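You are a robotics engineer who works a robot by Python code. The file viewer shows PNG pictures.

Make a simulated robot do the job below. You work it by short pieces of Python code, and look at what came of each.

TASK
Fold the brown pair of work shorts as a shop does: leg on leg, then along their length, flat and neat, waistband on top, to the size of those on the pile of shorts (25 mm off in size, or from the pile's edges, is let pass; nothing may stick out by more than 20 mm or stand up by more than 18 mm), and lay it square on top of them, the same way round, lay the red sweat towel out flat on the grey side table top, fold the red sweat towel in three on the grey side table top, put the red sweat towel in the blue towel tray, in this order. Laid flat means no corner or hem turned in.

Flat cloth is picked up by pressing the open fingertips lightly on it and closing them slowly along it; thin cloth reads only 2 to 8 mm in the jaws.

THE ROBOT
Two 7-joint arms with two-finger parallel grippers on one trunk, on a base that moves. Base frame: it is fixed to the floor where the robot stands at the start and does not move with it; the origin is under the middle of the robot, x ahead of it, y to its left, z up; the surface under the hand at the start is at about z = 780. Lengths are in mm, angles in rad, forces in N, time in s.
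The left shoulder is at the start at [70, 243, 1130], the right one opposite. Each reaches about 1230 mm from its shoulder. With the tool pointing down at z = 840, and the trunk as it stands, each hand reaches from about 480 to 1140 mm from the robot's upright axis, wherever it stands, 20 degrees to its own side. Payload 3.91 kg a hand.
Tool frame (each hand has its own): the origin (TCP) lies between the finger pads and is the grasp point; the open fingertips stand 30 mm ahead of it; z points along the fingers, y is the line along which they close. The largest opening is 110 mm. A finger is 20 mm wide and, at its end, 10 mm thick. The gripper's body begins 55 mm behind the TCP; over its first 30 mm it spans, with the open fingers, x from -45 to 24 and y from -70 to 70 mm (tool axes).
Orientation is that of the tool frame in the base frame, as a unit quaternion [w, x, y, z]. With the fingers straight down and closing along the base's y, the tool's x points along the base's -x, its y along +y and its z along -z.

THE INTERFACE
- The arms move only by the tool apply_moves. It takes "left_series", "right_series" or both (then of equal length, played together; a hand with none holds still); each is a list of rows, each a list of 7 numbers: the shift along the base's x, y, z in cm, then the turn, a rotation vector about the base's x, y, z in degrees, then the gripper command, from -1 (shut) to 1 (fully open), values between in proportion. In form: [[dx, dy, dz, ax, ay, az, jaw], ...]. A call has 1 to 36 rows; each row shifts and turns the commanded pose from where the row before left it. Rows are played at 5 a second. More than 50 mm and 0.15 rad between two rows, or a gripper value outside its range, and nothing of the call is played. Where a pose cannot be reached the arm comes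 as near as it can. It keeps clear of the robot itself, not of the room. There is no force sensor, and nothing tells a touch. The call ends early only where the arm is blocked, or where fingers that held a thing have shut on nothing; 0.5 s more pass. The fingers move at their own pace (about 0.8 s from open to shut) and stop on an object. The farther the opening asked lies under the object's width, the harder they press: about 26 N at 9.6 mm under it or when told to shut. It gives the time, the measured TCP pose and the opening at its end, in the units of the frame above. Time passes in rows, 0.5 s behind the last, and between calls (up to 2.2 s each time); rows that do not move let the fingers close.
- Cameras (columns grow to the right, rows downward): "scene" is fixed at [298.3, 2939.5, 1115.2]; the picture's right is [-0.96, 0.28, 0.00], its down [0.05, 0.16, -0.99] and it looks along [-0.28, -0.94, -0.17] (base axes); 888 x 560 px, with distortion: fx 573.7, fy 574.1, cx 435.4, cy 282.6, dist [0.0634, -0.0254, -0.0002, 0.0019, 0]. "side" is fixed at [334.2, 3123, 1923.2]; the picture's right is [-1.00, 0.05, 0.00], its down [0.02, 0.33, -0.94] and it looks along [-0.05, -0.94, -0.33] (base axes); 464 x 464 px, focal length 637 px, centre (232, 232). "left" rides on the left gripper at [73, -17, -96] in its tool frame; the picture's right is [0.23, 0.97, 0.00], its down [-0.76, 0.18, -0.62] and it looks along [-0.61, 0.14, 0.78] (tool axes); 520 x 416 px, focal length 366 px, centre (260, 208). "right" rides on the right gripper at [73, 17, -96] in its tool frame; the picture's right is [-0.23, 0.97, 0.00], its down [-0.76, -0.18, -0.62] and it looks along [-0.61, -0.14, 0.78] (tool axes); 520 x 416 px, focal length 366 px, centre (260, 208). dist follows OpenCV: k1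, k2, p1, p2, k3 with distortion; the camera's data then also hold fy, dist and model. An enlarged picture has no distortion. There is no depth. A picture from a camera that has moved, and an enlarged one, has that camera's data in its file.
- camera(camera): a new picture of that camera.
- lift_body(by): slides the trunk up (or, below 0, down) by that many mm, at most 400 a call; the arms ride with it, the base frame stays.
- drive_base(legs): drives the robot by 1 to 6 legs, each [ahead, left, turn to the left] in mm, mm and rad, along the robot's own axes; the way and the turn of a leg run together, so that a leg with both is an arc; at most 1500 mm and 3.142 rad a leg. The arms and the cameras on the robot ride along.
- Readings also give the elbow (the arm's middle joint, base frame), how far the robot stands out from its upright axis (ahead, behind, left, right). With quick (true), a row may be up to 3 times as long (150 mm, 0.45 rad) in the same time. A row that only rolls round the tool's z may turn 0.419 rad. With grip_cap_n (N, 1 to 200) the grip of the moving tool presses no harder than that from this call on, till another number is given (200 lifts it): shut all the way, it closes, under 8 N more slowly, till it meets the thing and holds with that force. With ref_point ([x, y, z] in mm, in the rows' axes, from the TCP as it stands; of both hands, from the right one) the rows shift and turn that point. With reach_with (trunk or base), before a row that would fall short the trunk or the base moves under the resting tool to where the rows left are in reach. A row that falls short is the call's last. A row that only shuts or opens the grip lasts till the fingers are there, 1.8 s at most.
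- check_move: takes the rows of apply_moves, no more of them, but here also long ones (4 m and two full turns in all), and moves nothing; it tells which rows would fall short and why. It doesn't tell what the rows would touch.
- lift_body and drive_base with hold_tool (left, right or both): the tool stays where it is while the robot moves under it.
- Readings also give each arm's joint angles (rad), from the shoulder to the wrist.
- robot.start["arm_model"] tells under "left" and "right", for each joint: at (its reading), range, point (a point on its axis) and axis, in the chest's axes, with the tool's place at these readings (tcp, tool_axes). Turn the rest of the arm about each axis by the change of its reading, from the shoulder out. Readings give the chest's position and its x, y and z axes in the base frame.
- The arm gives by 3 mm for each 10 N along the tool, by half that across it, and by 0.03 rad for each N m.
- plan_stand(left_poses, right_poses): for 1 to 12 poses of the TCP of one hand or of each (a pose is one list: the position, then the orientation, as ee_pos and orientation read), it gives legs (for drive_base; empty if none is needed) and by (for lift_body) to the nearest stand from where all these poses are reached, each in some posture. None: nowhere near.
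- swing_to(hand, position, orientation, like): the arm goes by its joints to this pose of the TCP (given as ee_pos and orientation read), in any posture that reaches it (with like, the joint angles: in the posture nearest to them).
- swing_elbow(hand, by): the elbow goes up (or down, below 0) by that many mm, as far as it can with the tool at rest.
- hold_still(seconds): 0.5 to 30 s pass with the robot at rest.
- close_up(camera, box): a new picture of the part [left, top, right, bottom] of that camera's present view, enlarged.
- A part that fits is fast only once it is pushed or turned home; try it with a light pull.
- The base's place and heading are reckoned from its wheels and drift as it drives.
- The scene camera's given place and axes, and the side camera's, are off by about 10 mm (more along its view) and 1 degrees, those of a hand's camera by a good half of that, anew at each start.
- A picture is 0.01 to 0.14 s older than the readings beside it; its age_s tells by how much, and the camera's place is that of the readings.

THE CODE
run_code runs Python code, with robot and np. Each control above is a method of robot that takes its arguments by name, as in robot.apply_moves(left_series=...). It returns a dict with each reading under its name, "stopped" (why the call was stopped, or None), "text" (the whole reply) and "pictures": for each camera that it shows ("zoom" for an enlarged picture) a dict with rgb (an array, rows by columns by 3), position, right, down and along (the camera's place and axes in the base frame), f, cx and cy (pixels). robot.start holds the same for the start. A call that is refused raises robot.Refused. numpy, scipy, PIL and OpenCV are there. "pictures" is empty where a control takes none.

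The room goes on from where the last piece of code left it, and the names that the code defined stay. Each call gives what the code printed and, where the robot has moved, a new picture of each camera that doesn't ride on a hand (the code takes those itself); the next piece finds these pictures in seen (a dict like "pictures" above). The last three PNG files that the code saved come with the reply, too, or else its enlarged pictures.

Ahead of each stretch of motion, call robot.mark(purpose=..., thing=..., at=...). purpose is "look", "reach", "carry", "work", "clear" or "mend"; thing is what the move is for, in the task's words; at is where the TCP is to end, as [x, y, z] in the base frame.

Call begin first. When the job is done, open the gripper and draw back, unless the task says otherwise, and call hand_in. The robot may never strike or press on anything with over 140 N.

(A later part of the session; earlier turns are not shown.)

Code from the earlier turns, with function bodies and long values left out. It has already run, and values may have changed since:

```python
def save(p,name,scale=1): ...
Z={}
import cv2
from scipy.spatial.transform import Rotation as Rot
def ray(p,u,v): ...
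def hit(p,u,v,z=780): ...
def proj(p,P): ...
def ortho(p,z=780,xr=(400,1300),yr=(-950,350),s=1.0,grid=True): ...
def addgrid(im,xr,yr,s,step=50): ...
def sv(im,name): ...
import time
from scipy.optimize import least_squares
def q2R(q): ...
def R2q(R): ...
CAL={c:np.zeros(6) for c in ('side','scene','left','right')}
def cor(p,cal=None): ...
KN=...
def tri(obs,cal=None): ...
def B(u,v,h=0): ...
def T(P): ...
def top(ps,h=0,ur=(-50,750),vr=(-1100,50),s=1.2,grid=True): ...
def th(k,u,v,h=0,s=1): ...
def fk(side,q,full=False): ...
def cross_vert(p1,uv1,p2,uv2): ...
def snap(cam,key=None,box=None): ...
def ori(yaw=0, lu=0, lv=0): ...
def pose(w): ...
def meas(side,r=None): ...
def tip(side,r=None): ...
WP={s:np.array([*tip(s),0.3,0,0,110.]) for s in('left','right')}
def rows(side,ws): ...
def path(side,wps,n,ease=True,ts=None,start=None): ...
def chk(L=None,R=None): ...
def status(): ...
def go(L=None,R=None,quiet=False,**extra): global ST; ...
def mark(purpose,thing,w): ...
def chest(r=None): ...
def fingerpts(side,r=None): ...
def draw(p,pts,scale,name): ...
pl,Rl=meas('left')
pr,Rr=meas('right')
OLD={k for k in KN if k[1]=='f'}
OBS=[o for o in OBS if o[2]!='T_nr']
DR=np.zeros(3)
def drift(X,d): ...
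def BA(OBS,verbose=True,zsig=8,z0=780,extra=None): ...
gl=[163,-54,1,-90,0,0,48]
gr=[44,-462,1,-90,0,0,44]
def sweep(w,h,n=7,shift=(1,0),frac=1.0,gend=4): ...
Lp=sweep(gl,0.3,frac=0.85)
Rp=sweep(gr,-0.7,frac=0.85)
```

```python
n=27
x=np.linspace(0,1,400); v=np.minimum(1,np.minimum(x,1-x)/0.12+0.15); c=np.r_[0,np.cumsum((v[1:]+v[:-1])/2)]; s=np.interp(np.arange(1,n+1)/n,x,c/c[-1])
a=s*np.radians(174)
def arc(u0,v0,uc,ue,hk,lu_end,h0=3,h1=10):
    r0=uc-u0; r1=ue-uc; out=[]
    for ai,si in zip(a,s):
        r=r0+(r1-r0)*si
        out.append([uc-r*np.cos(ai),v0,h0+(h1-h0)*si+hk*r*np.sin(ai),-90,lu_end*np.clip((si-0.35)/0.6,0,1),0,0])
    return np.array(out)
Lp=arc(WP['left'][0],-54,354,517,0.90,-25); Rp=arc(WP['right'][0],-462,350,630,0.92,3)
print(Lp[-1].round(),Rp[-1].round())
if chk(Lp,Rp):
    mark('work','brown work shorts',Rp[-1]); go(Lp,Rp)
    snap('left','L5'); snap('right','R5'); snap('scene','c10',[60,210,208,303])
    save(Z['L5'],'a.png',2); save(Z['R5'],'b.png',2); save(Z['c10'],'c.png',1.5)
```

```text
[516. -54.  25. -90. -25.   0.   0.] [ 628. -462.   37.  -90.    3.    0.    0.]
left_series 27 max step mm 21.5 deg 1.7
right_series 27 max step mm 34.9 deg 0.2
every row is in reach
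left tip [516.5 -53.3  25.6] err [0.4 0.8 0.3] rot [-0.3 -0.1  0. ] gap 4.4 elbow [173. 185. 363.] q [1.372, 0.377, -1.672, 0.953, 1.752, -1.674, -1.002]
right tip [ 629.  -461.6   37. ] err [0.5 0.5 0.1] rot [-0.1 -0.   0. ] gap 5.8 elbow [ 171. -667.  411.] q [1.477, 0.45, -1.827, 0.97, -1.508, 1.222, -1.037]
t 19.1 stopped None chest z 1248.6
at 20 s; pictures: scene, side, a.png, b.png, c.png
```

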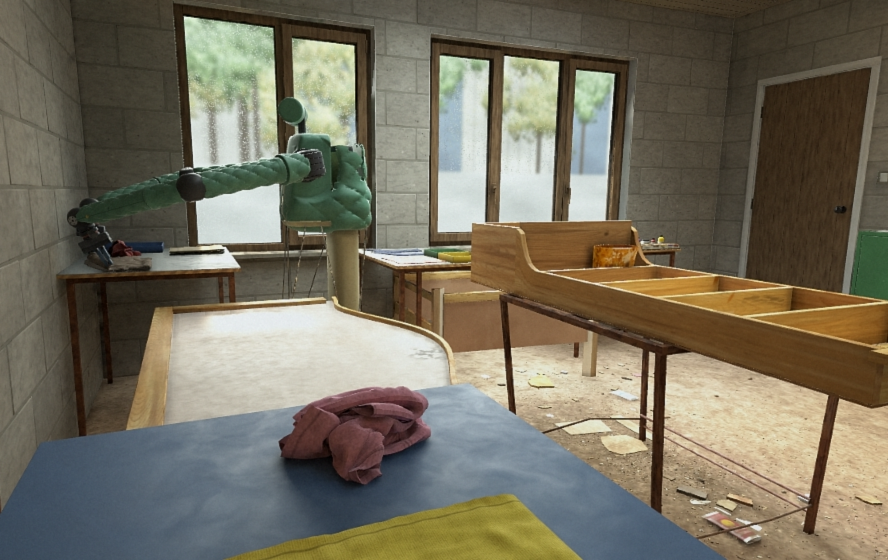

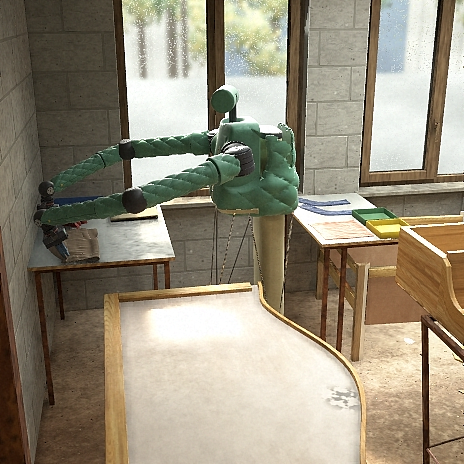

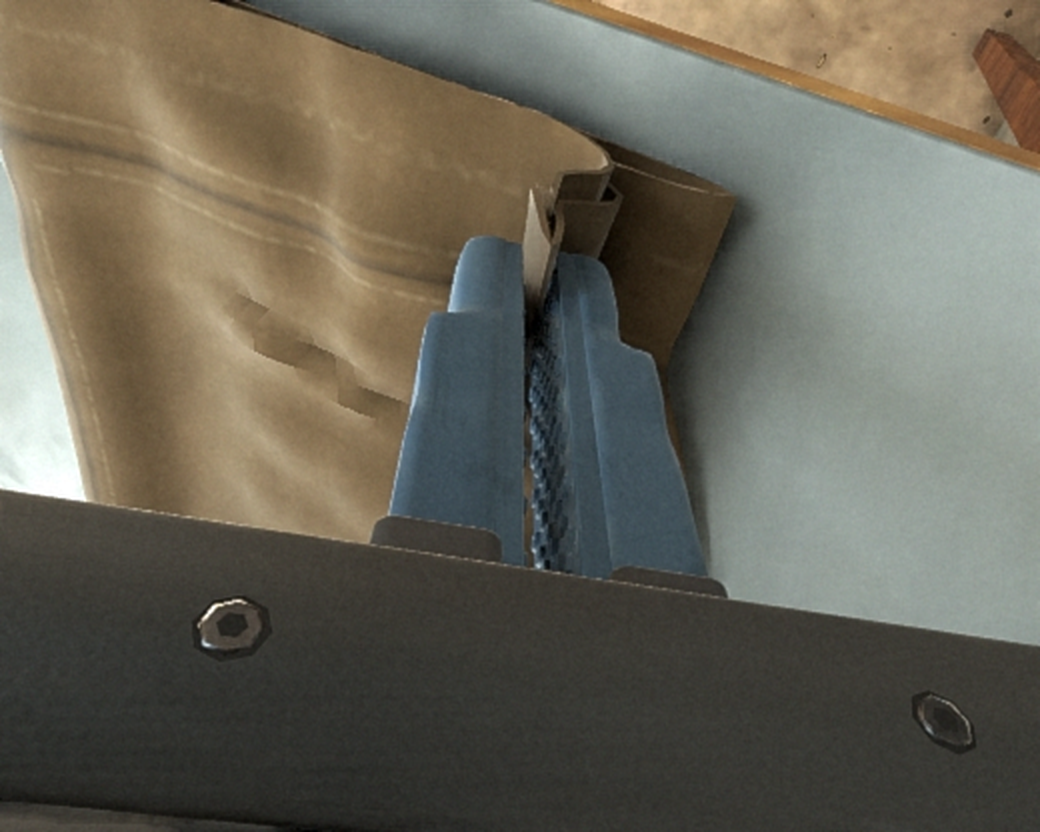

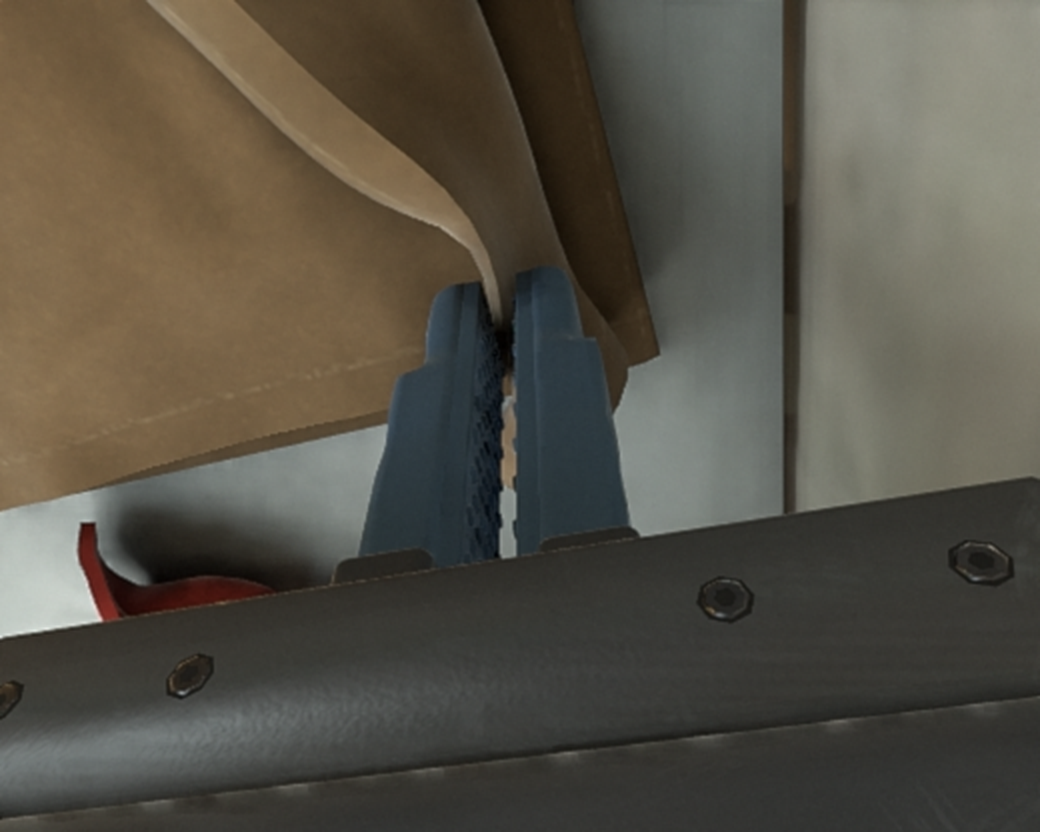

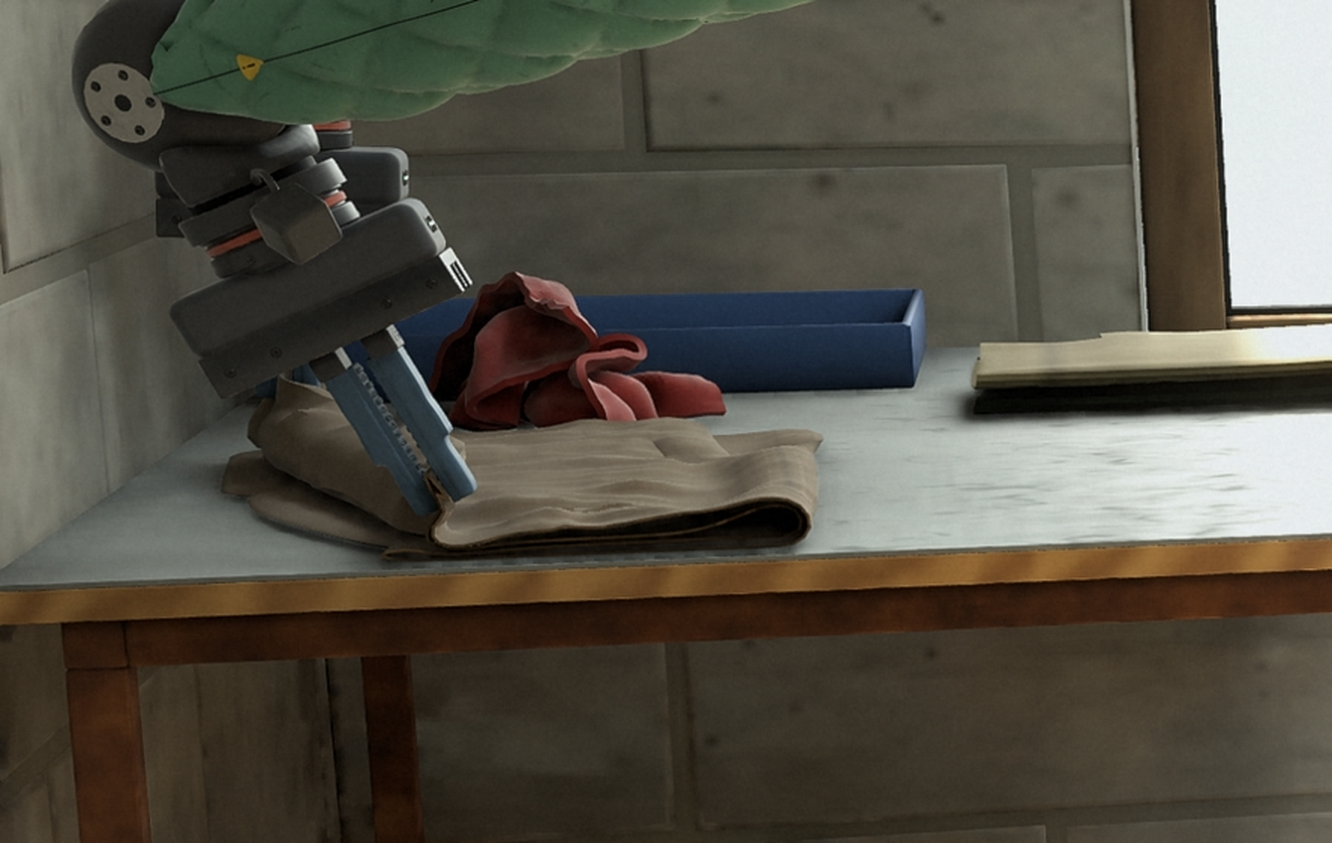

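```python
snap('side','s7',[40,200,118,278]); snap('scene','c11',[80,240,170,297])
save(Z['s7'],'a.png',2); save(Z['c11'],'b.png',1.5)
sv(top([Z['s7']],h=10,ur=(250,720),vr=(-620,20),s=2),'c.png')
print(th('L5',737,196,2,2),th('R5',659,354,4,2),th('R5',573,0,4,2),th('R5',783,200,0,2),th('R5',803,200,0,2))
```

```text
[542.4 -31.    2. ] [ 661.7 -501.4    4. ] [ 654.4 -413.1    4. ] [ 696.5 -467.6    0. ] [ 701.3 -468.8    0. ]
at 20 s; pictures: a.png, b.png, c.png
```

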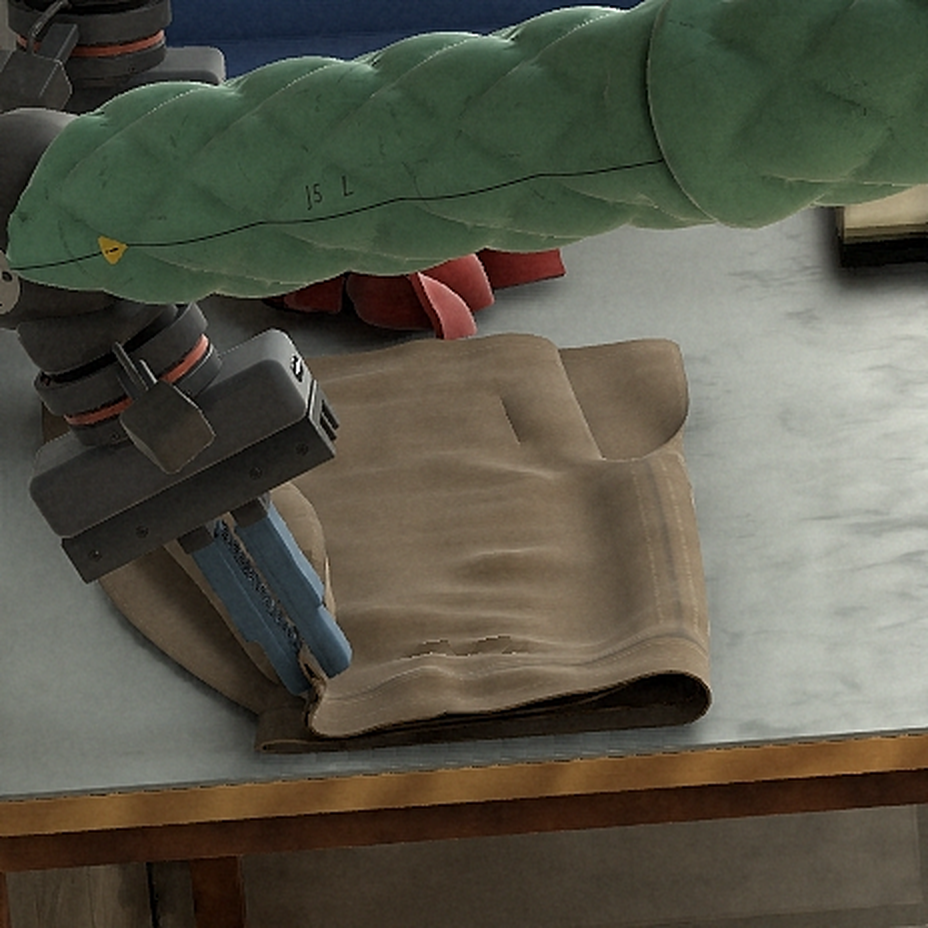

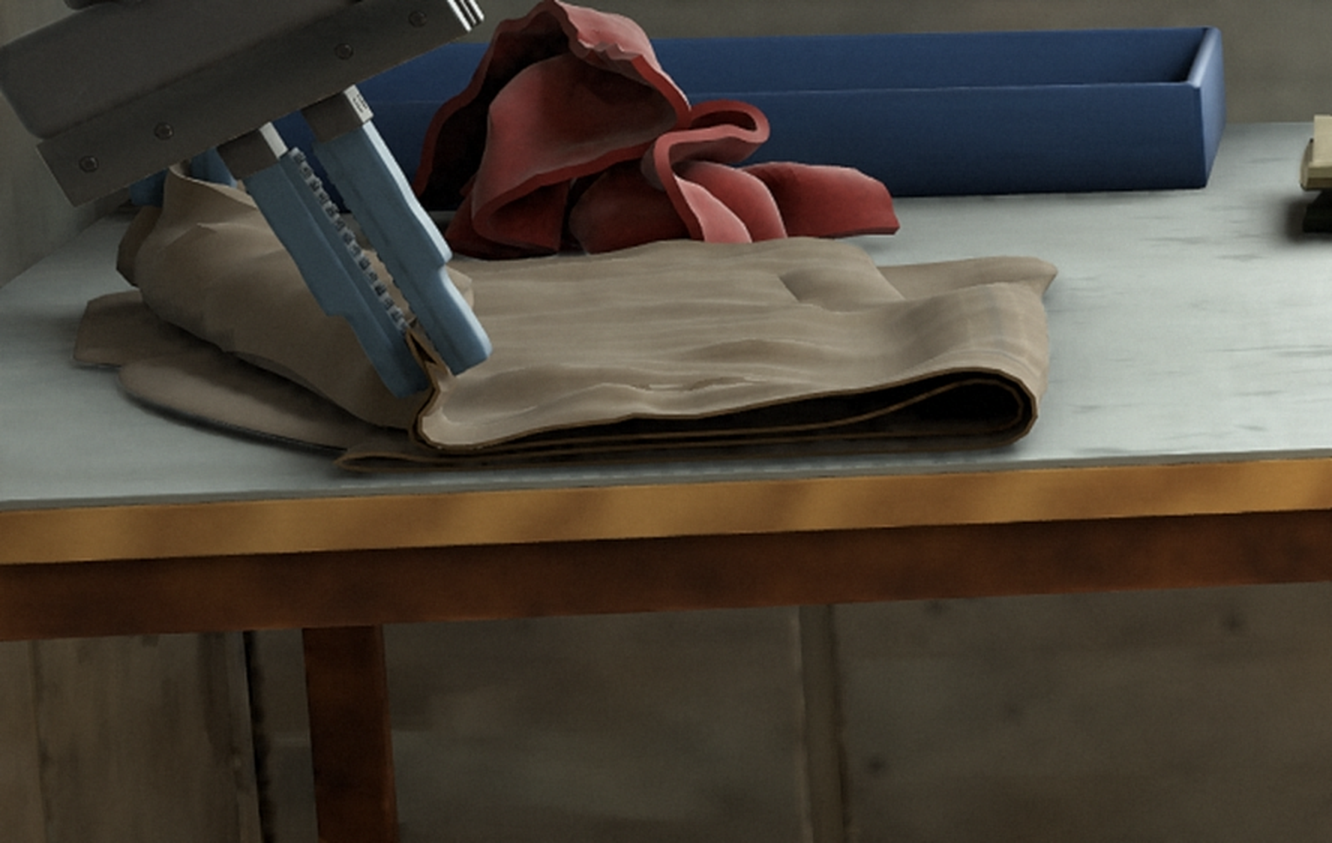

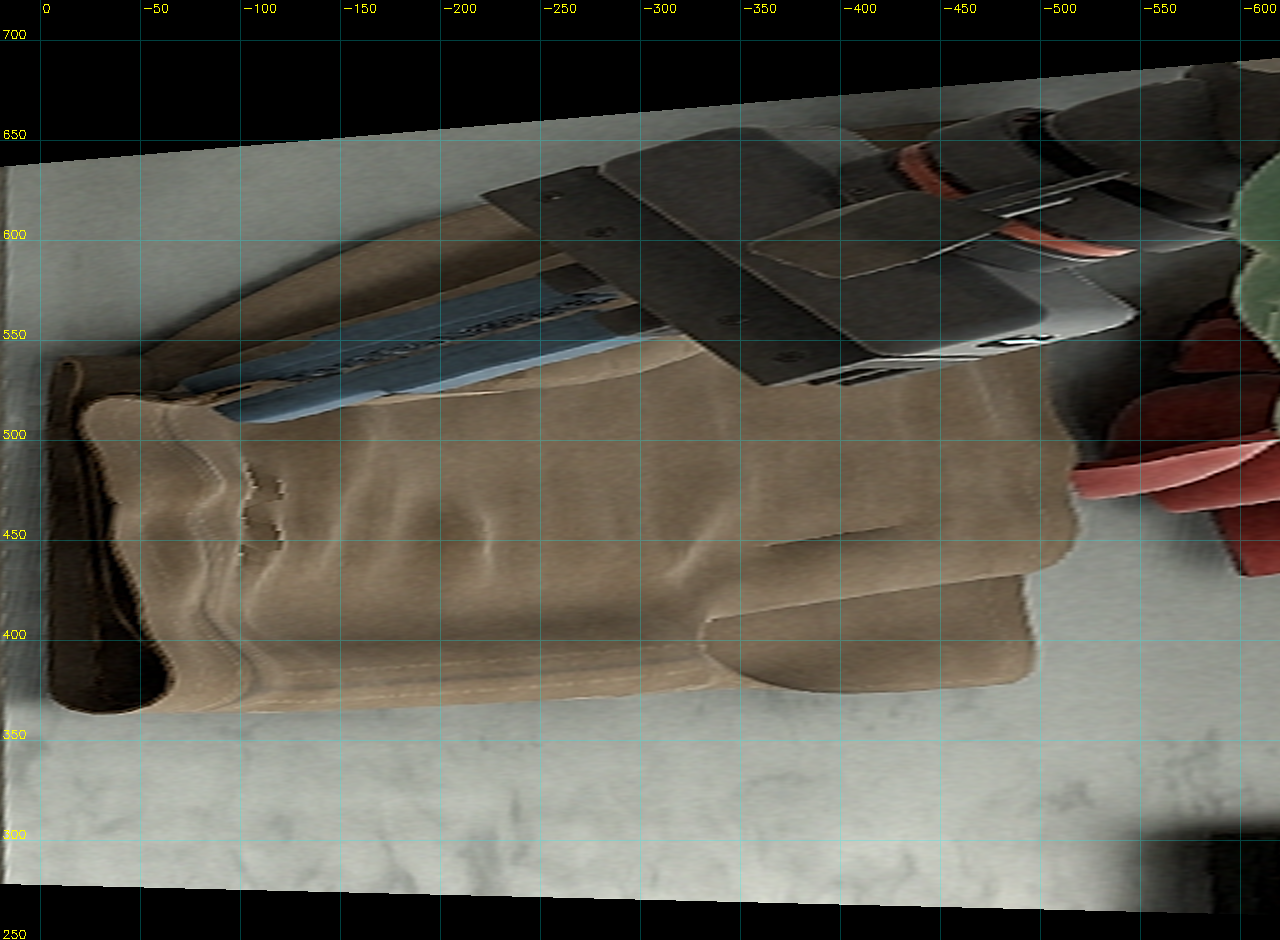

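```python
import matplotlib
```

```text
Traceback (most recent call last):
  File "code21", line 2, in <module>
    import matplotlib
ModuleNotFoundError: No module named 'matplotlib'
at 20 s; pictures: none, as the robot has not moved
```

```python
import shutil,importlib.util,os
print([ (m,importlib.util.find_spec(m) is not None) for m in('numba','matplotlib','torch','jax')],shutil.which('gcc'),shutil.which('cc'),os.cpu_count())
```

```text
[('numba', False), ('matplotlib', False), ('torch', False), ('jax', False)] None None 2
at 20 s; pictures: none, as the robot has not moved
```

```python
def sim2d(X0,ds,Lg,pins,Tt,mu=0.6,dt=1.6e-4,rec=0.25,floor=None,damp=4.0):
    # X0 (K,N,2); pins(t)-> (idx array, pos (K,m,2)) or None
    X=X0.copy(); Vl=np.zeros_like(X); g=9810.; Bk=(np.asarray(Lg,float).reshape(-1,1)**3*g)/ds**2; EA=3e8*(ds/6)**2; out=[X.copy()]
    ns=int(Tt/dt); nr=int(rec/dt)
    for it in range(ns):
        E=X[:,1:]-X[:,:-1]; l=np.hypot(E[...,0],E[...,1]); t=E/l[...,None]
        dl=((Vl[:,1:]-Vl[:,:-1])*t).sum(-1)
        f=(EA*(l/ds-1)+EA/ds*0.6e-4*dl)[...,None]*t/ds
        ang=np.arctan2(t[:,:-1,0]*t[:,1:,1]-t[:,:-1,1]*t[:,1:,0],(t[:,:-1]*t[:,1:]).sum(-1))
        M=np.zeros((X.shape[0],X.shape[1])); M[:,1:-1]=Bk*ang
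        sh=(M[:,:-1]-M[:,1:])/l
        f[...,0]+=-t[...,1]*sh; f[...,1]+=t[...,0]*sh
        F=np.zeros_like(X); F[:,:-1]+=f; F[:,1:]-=f; F[...,1]-=g
        Vl+=dt*(F-damp*Vl)
        fl=0 if floor is None else floor(X[...,0])
        jn=np.maximum(0,np.minimum((fl-X[...,1])/dt,50)-Vl[...,1]); Vl[...,1]+=jn
        Vl[...,0]-=np.clip(Vl[...,0],-mu*jn,mu*jn)
        p=pins(it*dt) if it%10==0 else p
        if p is not None:
            if it%10==0: pv=(p[1]-X[:,p[0]])/(10*dt)
            Vl[:,p[0]]=pv
        X+=dt*Vl
        if (it+1)%nr==0: out.append(X.copy())
    return np.array(out)
def plot2d(curves,name,xr=(-320,340),hr=(-10,330),s=1.6,dots=None):
    ims=[]
    for k,cs in enumerate(curves):
        im=np.full((int((hr[1]-hr[0])*s),int((xr[1]-xr[0])*s),3),255,np.uint8)
        for x in range(int(xr[0]//50*50),xr[1],50): cv2.line(im,(int((x-xr[0])*s),0),(int((x-xr[0])*s),im.shape[0]),(220,220,220) if x else (150,150,150),1)
        for j,c in enumerate(cs):
            P=np.stack([(c[:,0]-xr[0])*s,(hr[1]-c[:,1])*s],1); col=(220,0,0) if j==len(cs)-1 else (120,150,220)
            cv2.polylines(im,[(P*8).astype(np.int32)],False,col,1,cv2.LINE_AA,3)
            if dots is not None: cv2.circle(im,tuple(P[dots].astype(int)),2,(0,140,0),-1)
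        ims.append(im)
    sv(np.vstack(ims),name)
def run_fold(Rf,Rb,paths,Lg=17,ds=6.,X0=None,Tt=5.):
    nb=int(round(Rb/ds)); nf=int(round(Rf/ds)); K=len(paths)
    if X0 is None:
        X0=np.zeros((K,nb+nf+2,2)); X0[...,0]=(nb-np.arange(nb+nf+2))*ds; X0[:,-1]=[-nf*ds,ds]
    tt=[np.linspace(0,Tt-0.7,len(p)) for p in paths]
    def pins(t):
        q=np.array([[np.interp(t,tt[k],paths[k][:,j]) for j in range(3)] for k in range(K)])
        a=np.radians(q[:,2]); return np.array([-2,-1]),np.stack([q[:,:2],q[:,:2]+ds*np.stack([-np.sin(a),np.cos(a)],1)],1)
    return sim2d(X0,ds,np.ones(K)*Lg,pins,Tt),nb
t0=time.time()
pR=np.vstack([[-288,0,0],np.c_[Rp[:,0]-350,Rp[:,2]-3,Rp[:,4]]]); pL=np.vstack([[-174,0,0],np.c_[Lp[:,0]-354,Lp[:,2]-3,Lp[:,4]]])
oR,nbR=run_fold(288,318,[pR]*2,Lg=np.array([13,18]),Tt=6.1); oL,nbL=run_fold(174,198,[pL]*2,Lg=np.array([13,18]),Tt=6.1)
print(time.time()-t0)
for o,nb in((oR,nbR),(oL,nbL)):
    for k in range(2):
        c=o[-1,k]; i=c[:,0].argmin(); print('extreme x',c[i,0].round(1),'material offset',(nb-i)*6,'loop h',c[:nb+10,1].max().round(1),'far edge',c[0,0].round(1))
plot2d([oR[::2,1],oL[::2,1]],'a.png',dots=None)
```

```text
4.504547357559204
extreme x 24.0 material offset 30 loop h 11.5 far edge 311.7
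extreme x 29.1 material offset 30 loop h 16.2 far edge 311.3
extreme x 18.1 material offset 18 loop h 11.3 far edge 197.1
extreme x 21.2 material offset 18 loop h 16.0 far edge 196.6
at 20 s; pictures: a.png
```

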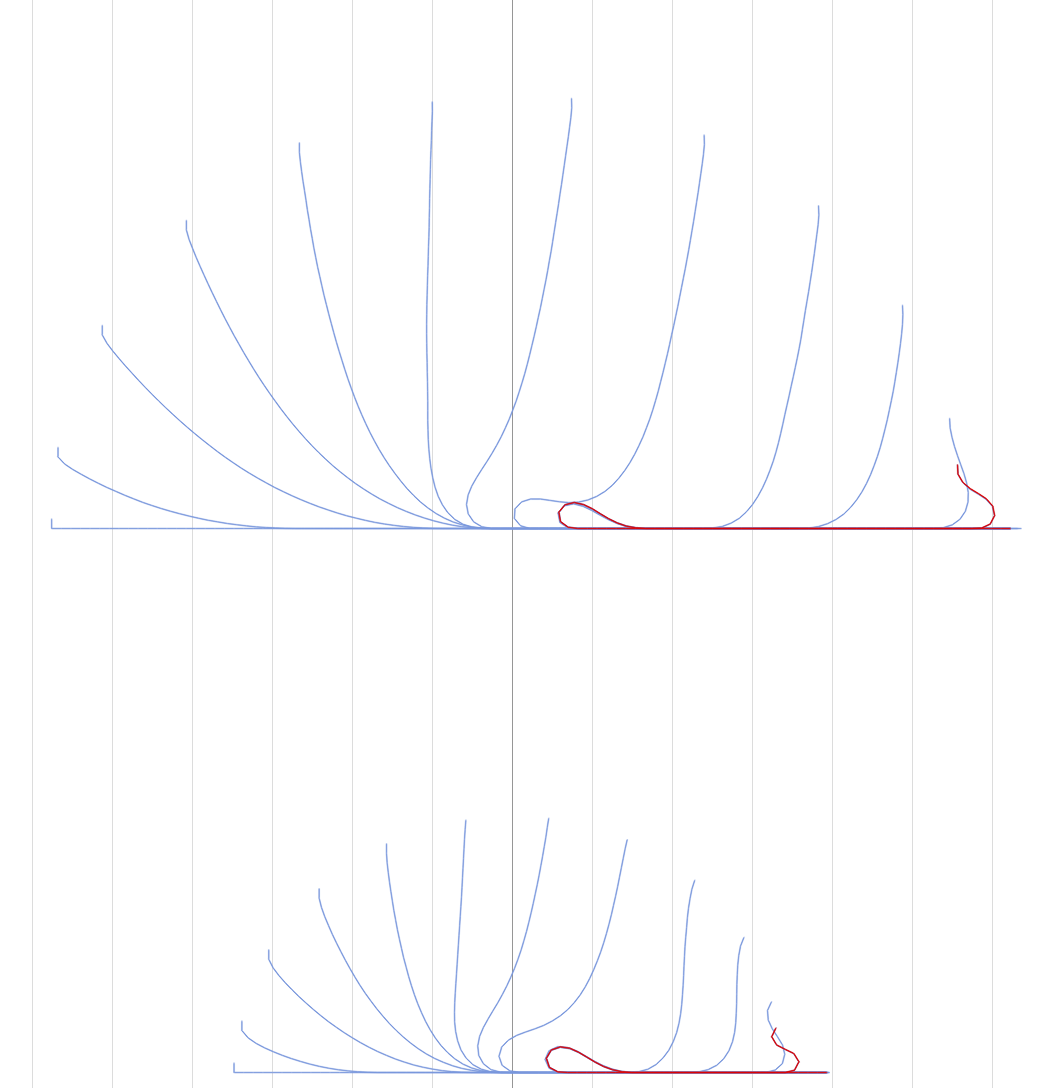

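```python
def poly(pts,n=60):
    pts=np.array(pts,float); d=np.r_[0,np.cumsum(np.linalg.norm(np.diff(pts[:,:2],axis=0),axis=1))]
    s=np.linspace(0,1,n); s=(s+ (1-np.cos(np.pi*s))/2)/2*d[-1]
    return np.stack([np.interp(s,d,pts[:,j]) for j in range(3)],1)
def report(o,nb,labels,ds=6):
    for k,l in enumerate(labels):
        c=o[-1,k]; seg=c[nb-12:nb+12]; i=seg[:,0].argmin()
        flat=c[nb+18,0]-18*ds; bot=c[nb-18,0]-18*ds
        print(l,'extreme %.1f  top-minus-bottom %.1f  bottom shift %.1f loop h %.1f | max x %.1f'%(seg[i,0],flat-bot,bot,seg[:,1].max(),c[nb:,0].max()))
o0R,nbR=run_fold(288,318,[pR],Lg=22,Tt=6.1); o0L,nbL=run_fold(174,198,[pL],Lg=22,Tt=6.1)
report(o0R,nbR,['R0']); report(o0L,nbL,['L0'])
for R_,o0,nb,Rb,p0 in((288,o0R,nbR,318,pR),(174,o0L,nbL,198,pL)):
    ps=[];lb=[]
    for back in(-10,-30):
      for c in(-40,-25,-10):
        ps.append(poly([p0[-1],[20,R_-12,0],[back,R_-25,0],[30,R_+c-30,0],[R_-25,30+c+25 if 30+c+25>10 else 10,0],[R_-14,6,0]])); lb.append((R_,back,c))
    o,_=run_fold(R_,Rb,ps,Lg=22,X0=np.repeat(o0[-1],len(ps),0),Tt=7); report(o,nb,lb)
    plot2d([o[::2,1],o[::2,4]],'a.png' if R_>200 else 'b.png')
```

```text
R0 extreme 32.6  top-minus-bottom 65.8  bottom shift -7.6 loop h 19.9 | max x 304.2
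L0 extreme 21.9  top-minus-bottom 33.7  bottom shift -2.2 loop h 19.5 | max x 178.5
(288, -10, -40) extreme -2.7  top-minus-bottom -4.7  bottom shift -7.5 loop h 19.8 | max x 274.0
(288, -10, -25) extreme -2.8  top-minus-bottom -5.1  bottom shift -7.5 loop h 19.8 | max x 274.0
(288, -10, -10) extreme -2.2  top-minus-bottom -3.7  bottom shift -7.5 loop h 19.6 | max x 274.0
(288, -30, -40) extreme -2.7  top-minus-bottom -4.8  bottom shift -7.5 loop h 19.8 | max x 274.0
(288, -30, -25) extreme -2.9  top-minus-bottom -5.1  bottom shift -7.5 loop h 19.8 | max x 274.0
(288, -30, -10) extreme -2.4  top-minus-bottom -3.8  bottom shift -7.5 loop h 19.6 | max x 274.0
(174, -10, -40) extreme 0.5  top-minus-bottom -9.9  bottom shift -2.2 loop h 19.7 | max x 160.0
(174, -10, -25) extreme 0.6  top-minus-bottom -9.7  bottom shift -2.2 loop h 19.7 | max x 160.0
(174, -10, -10) extreme 4.6  top-minus-bottom -1.0  bottom shift -2.2 loop h 19.3 | max x 164.3
(174, -30, -40) extreme 0.5  top-minus-bottom -9.9  bottom shift -2.2 loop h 19.7 | max x 160.0
(174, -30, -25) extreme 0.7  top-minus-bottom -9.3  bottom shift -2.2 loop h 19.7 | max x 160.0
(174, -30, -10) extreme 0.3  top-minus-bottom -9.8  bottom shift -2.2 loop h 19.3 | max x 160.0
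at 20 s; pictures: a.png, b.png
```

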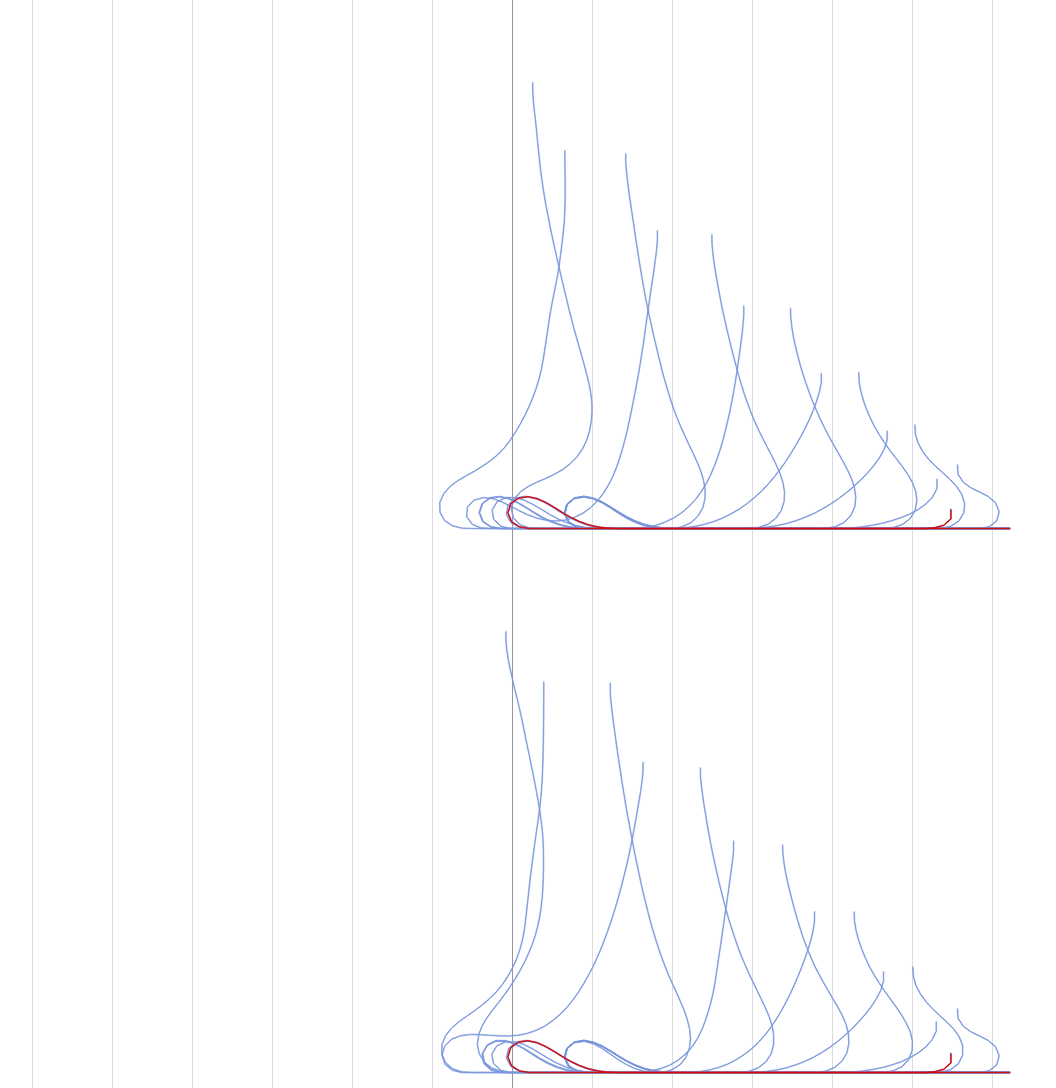

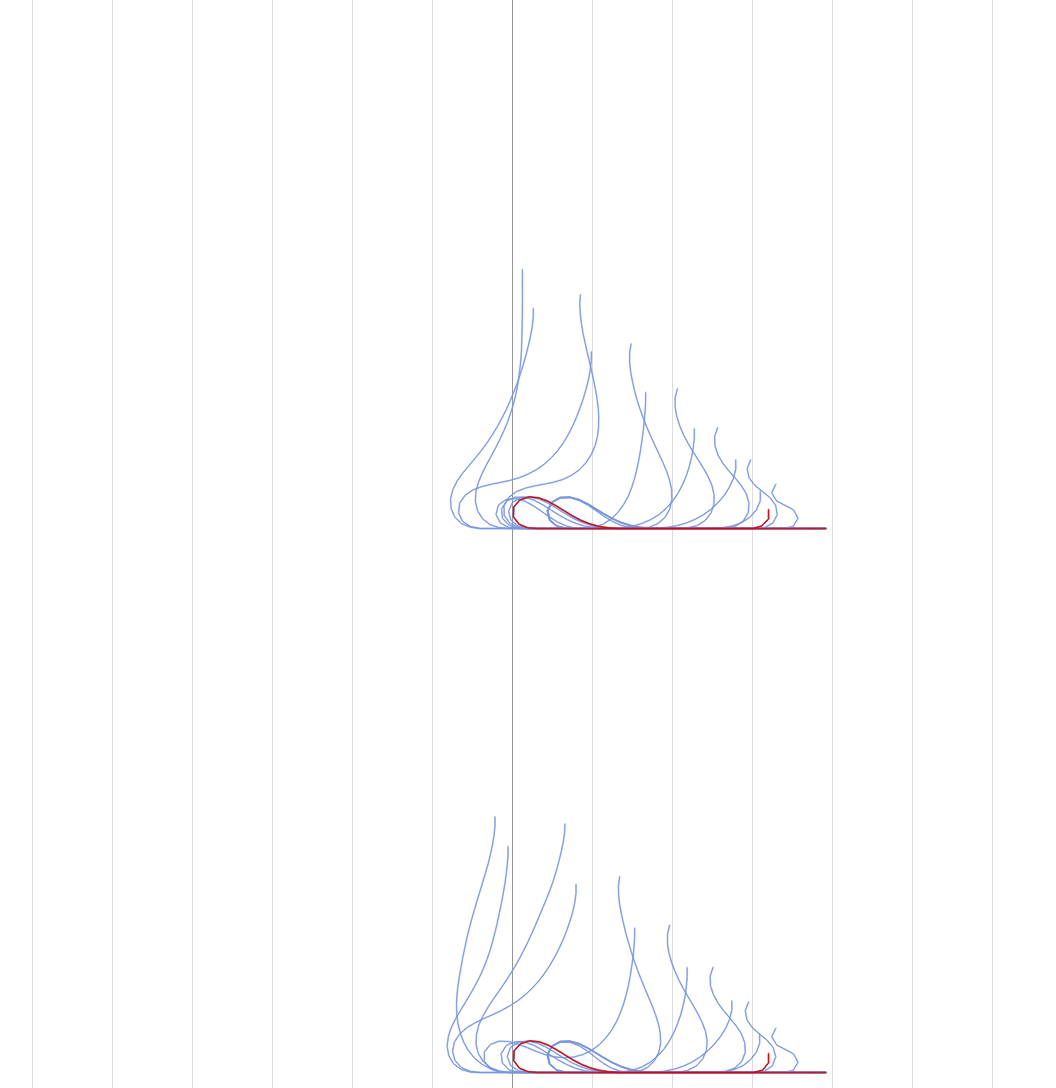

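```python
def eased(n,a=0.15,v0=0.2):
    x=np.linspace(0,1,400); v=np.minimum(1,np.minimum(x,1-x)/a+v0); c=np.r_[0,np.cumsum((v[1:]+v[:-1])/2)]
    return np.interp(np.arange(1,n+1)/n,x,c/c[-1])
UL,UR=342,344
upR=path('right',[[UR+150,-462,160,-90,0,0,0],[UR+20,-462,276,-90,0,0,0],[UR-10,-462,266,-90,0,0,0]],13,ts=[0,180,355,400])
upL=path('left',[[UL+135,-54,55,-90,-20,0,0],[UL+20,-54,162,-90,-5,0,0],[UL-10,-54,152,-90,0,0,0]],13,ts=[0,180,355,400])
xs=-10+eased(16)*290
dR=np.array([[UR+x,-462,np.interp(x,[-10,30,245,265,280],[266,246,31,14,8]),-90,np.interp(x,[100,280],[0,-3]),0,0] for x in xs])
xl=np.interp(xs,[-10,130,200,280],[-10,130,160,165])
dL=np.array([[UL+x,-54,np.interp(x,[-10,30,130,150,165],[152,132,32,15,9]),-90,np.interp(x,[20,160],[0,-25]),0,0] for x in xl])
Lp=np.vstack([upL,dL]); Rp=np.vstack([upR,dR])
print(np.linalg.norm(Lp[:,:3]-Rp[:,:3],axis=1).round())
if chk(Lp,Rp):
    mark('mend','brown work shorts',Rp[-1]); go(Lp,Rp)
    snap('left','L6'); snap('right','R6'); snap('side','s8',[40,200,118,278])
    save(Z['L6'],'a.png',2); save(Z['R6'],'b.png',2); save(Z['s8'],'c.png',2)
```

```text
[422. 419. 417. 417. 419. 422. 424. 425. 425. 424. 424. 424. 424. 424.
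 424. 424. 424. 424. 424. 424. 423. 420. 418. 416. 415. 416. 419. 422.
 424.]
left_series 29 max step mm 42.1 deg 3.7
right_series 29 max step mm 42.2 deg 0.8
every row is in reach
left tip [506.2 -53.   10.3] err [-0.8  1.   1.3] rot [ 0.  -0.   0.2] gap 4.8 elbow [169. 190. 353.] q [1.354, 0.387, -1.669, 0.976, 1.74, -1.662, -0.984]
right tip [ 623.2 -461.4    9. ] err [-0.8  0.6  1. ] rot [-0.1  0.2 -0.1] gap 5.8 elbow [ 179. -638.  391.] q [1.44, 0.391, -1.831, 0.845, -1.435, 1.299, -1.119]
t 26.6 stopped None chest z 1247.5
at 27 s; pictures: scene, side, a.png, b.png, c.png
```

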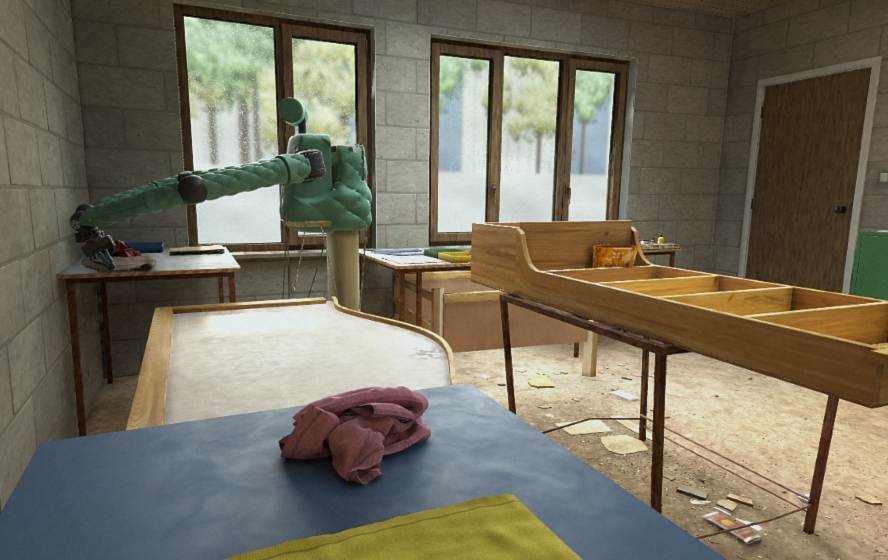

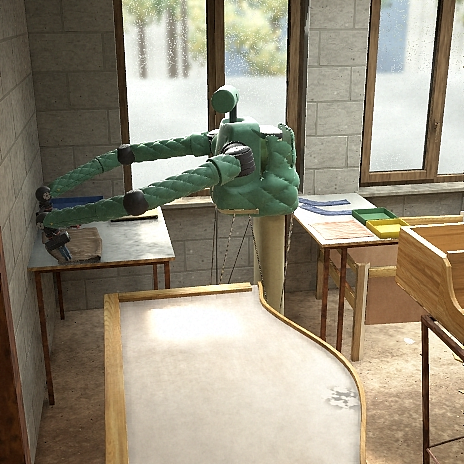

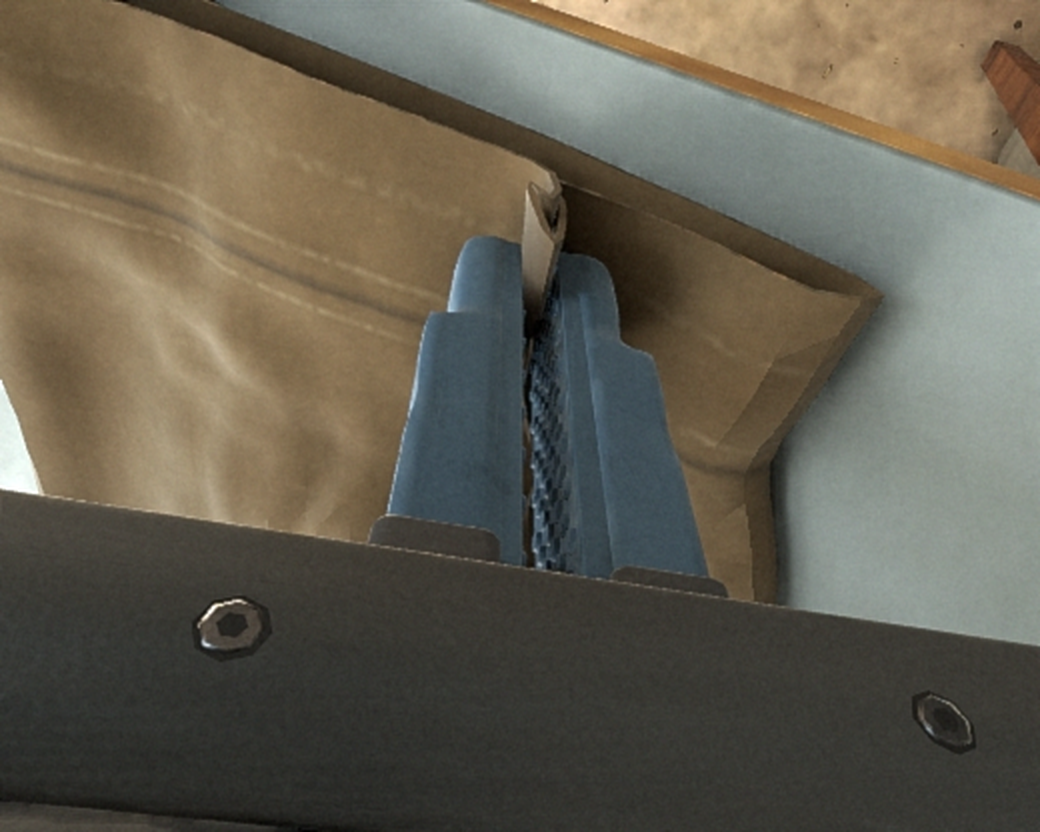

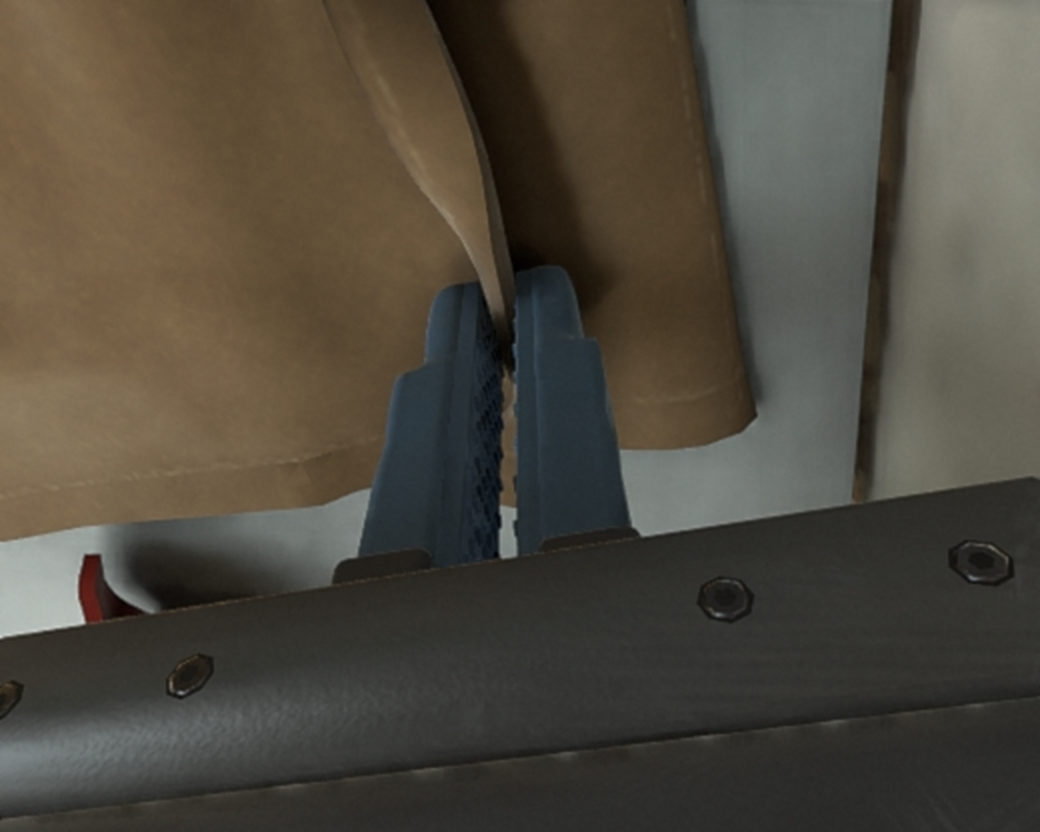

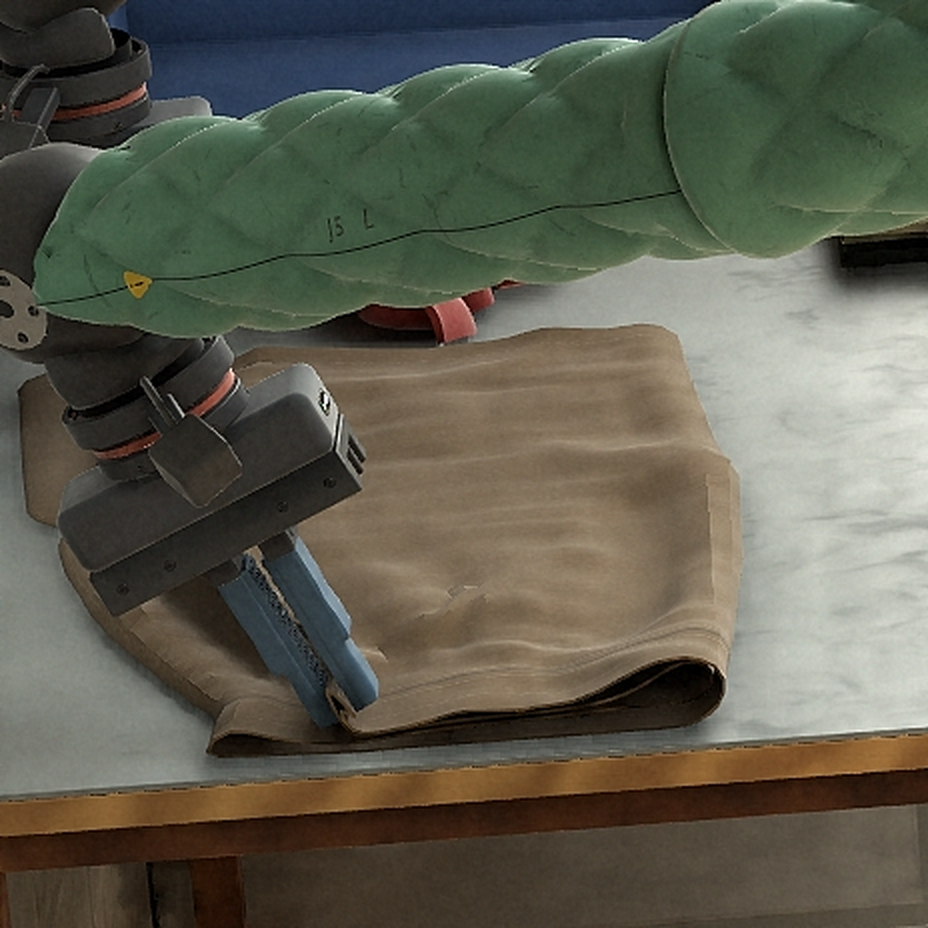

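```python
print('waist corner',th('L6',884,297,4,2),th('L6',775,462,4,2),'hem',th('R6',758,415,5,2),th('R6',686,0,5,2),th('R6',728,270,5,2))
print('top waist edge',th('L6',540,165,9,2),th('L6',300,62,10,2),'bottom',th('L6',540,130,2,2),'top hem',th('R6',320,503,8,2),th('R6',0,541,8,2))
snap('scene','c12',[80,240,170,297]); save(Z['c12'],'b.png',1.5)
sv(top([Z['s8']],h=10,ur=(250,720),vr=(-620,20),s=2),'c.png')
```

```text
waist corner [561.4 -31.1   4. ] [560.3 -68.    4. ] hem [ 672.1 -499.2    5. ] [ 663.6 -410.9    5. ] [ 667.4 -460.3    5. ]
top waist edge [502.1 -30.3   9. ] [453.6 -28.8  10. ] bottom [498.1 -27.1   2. ] top hem [ 561.1 -505.5    8. ] [ 464.  -503.5    8. ]
at 27 s; pictures: b.png, c.png
```

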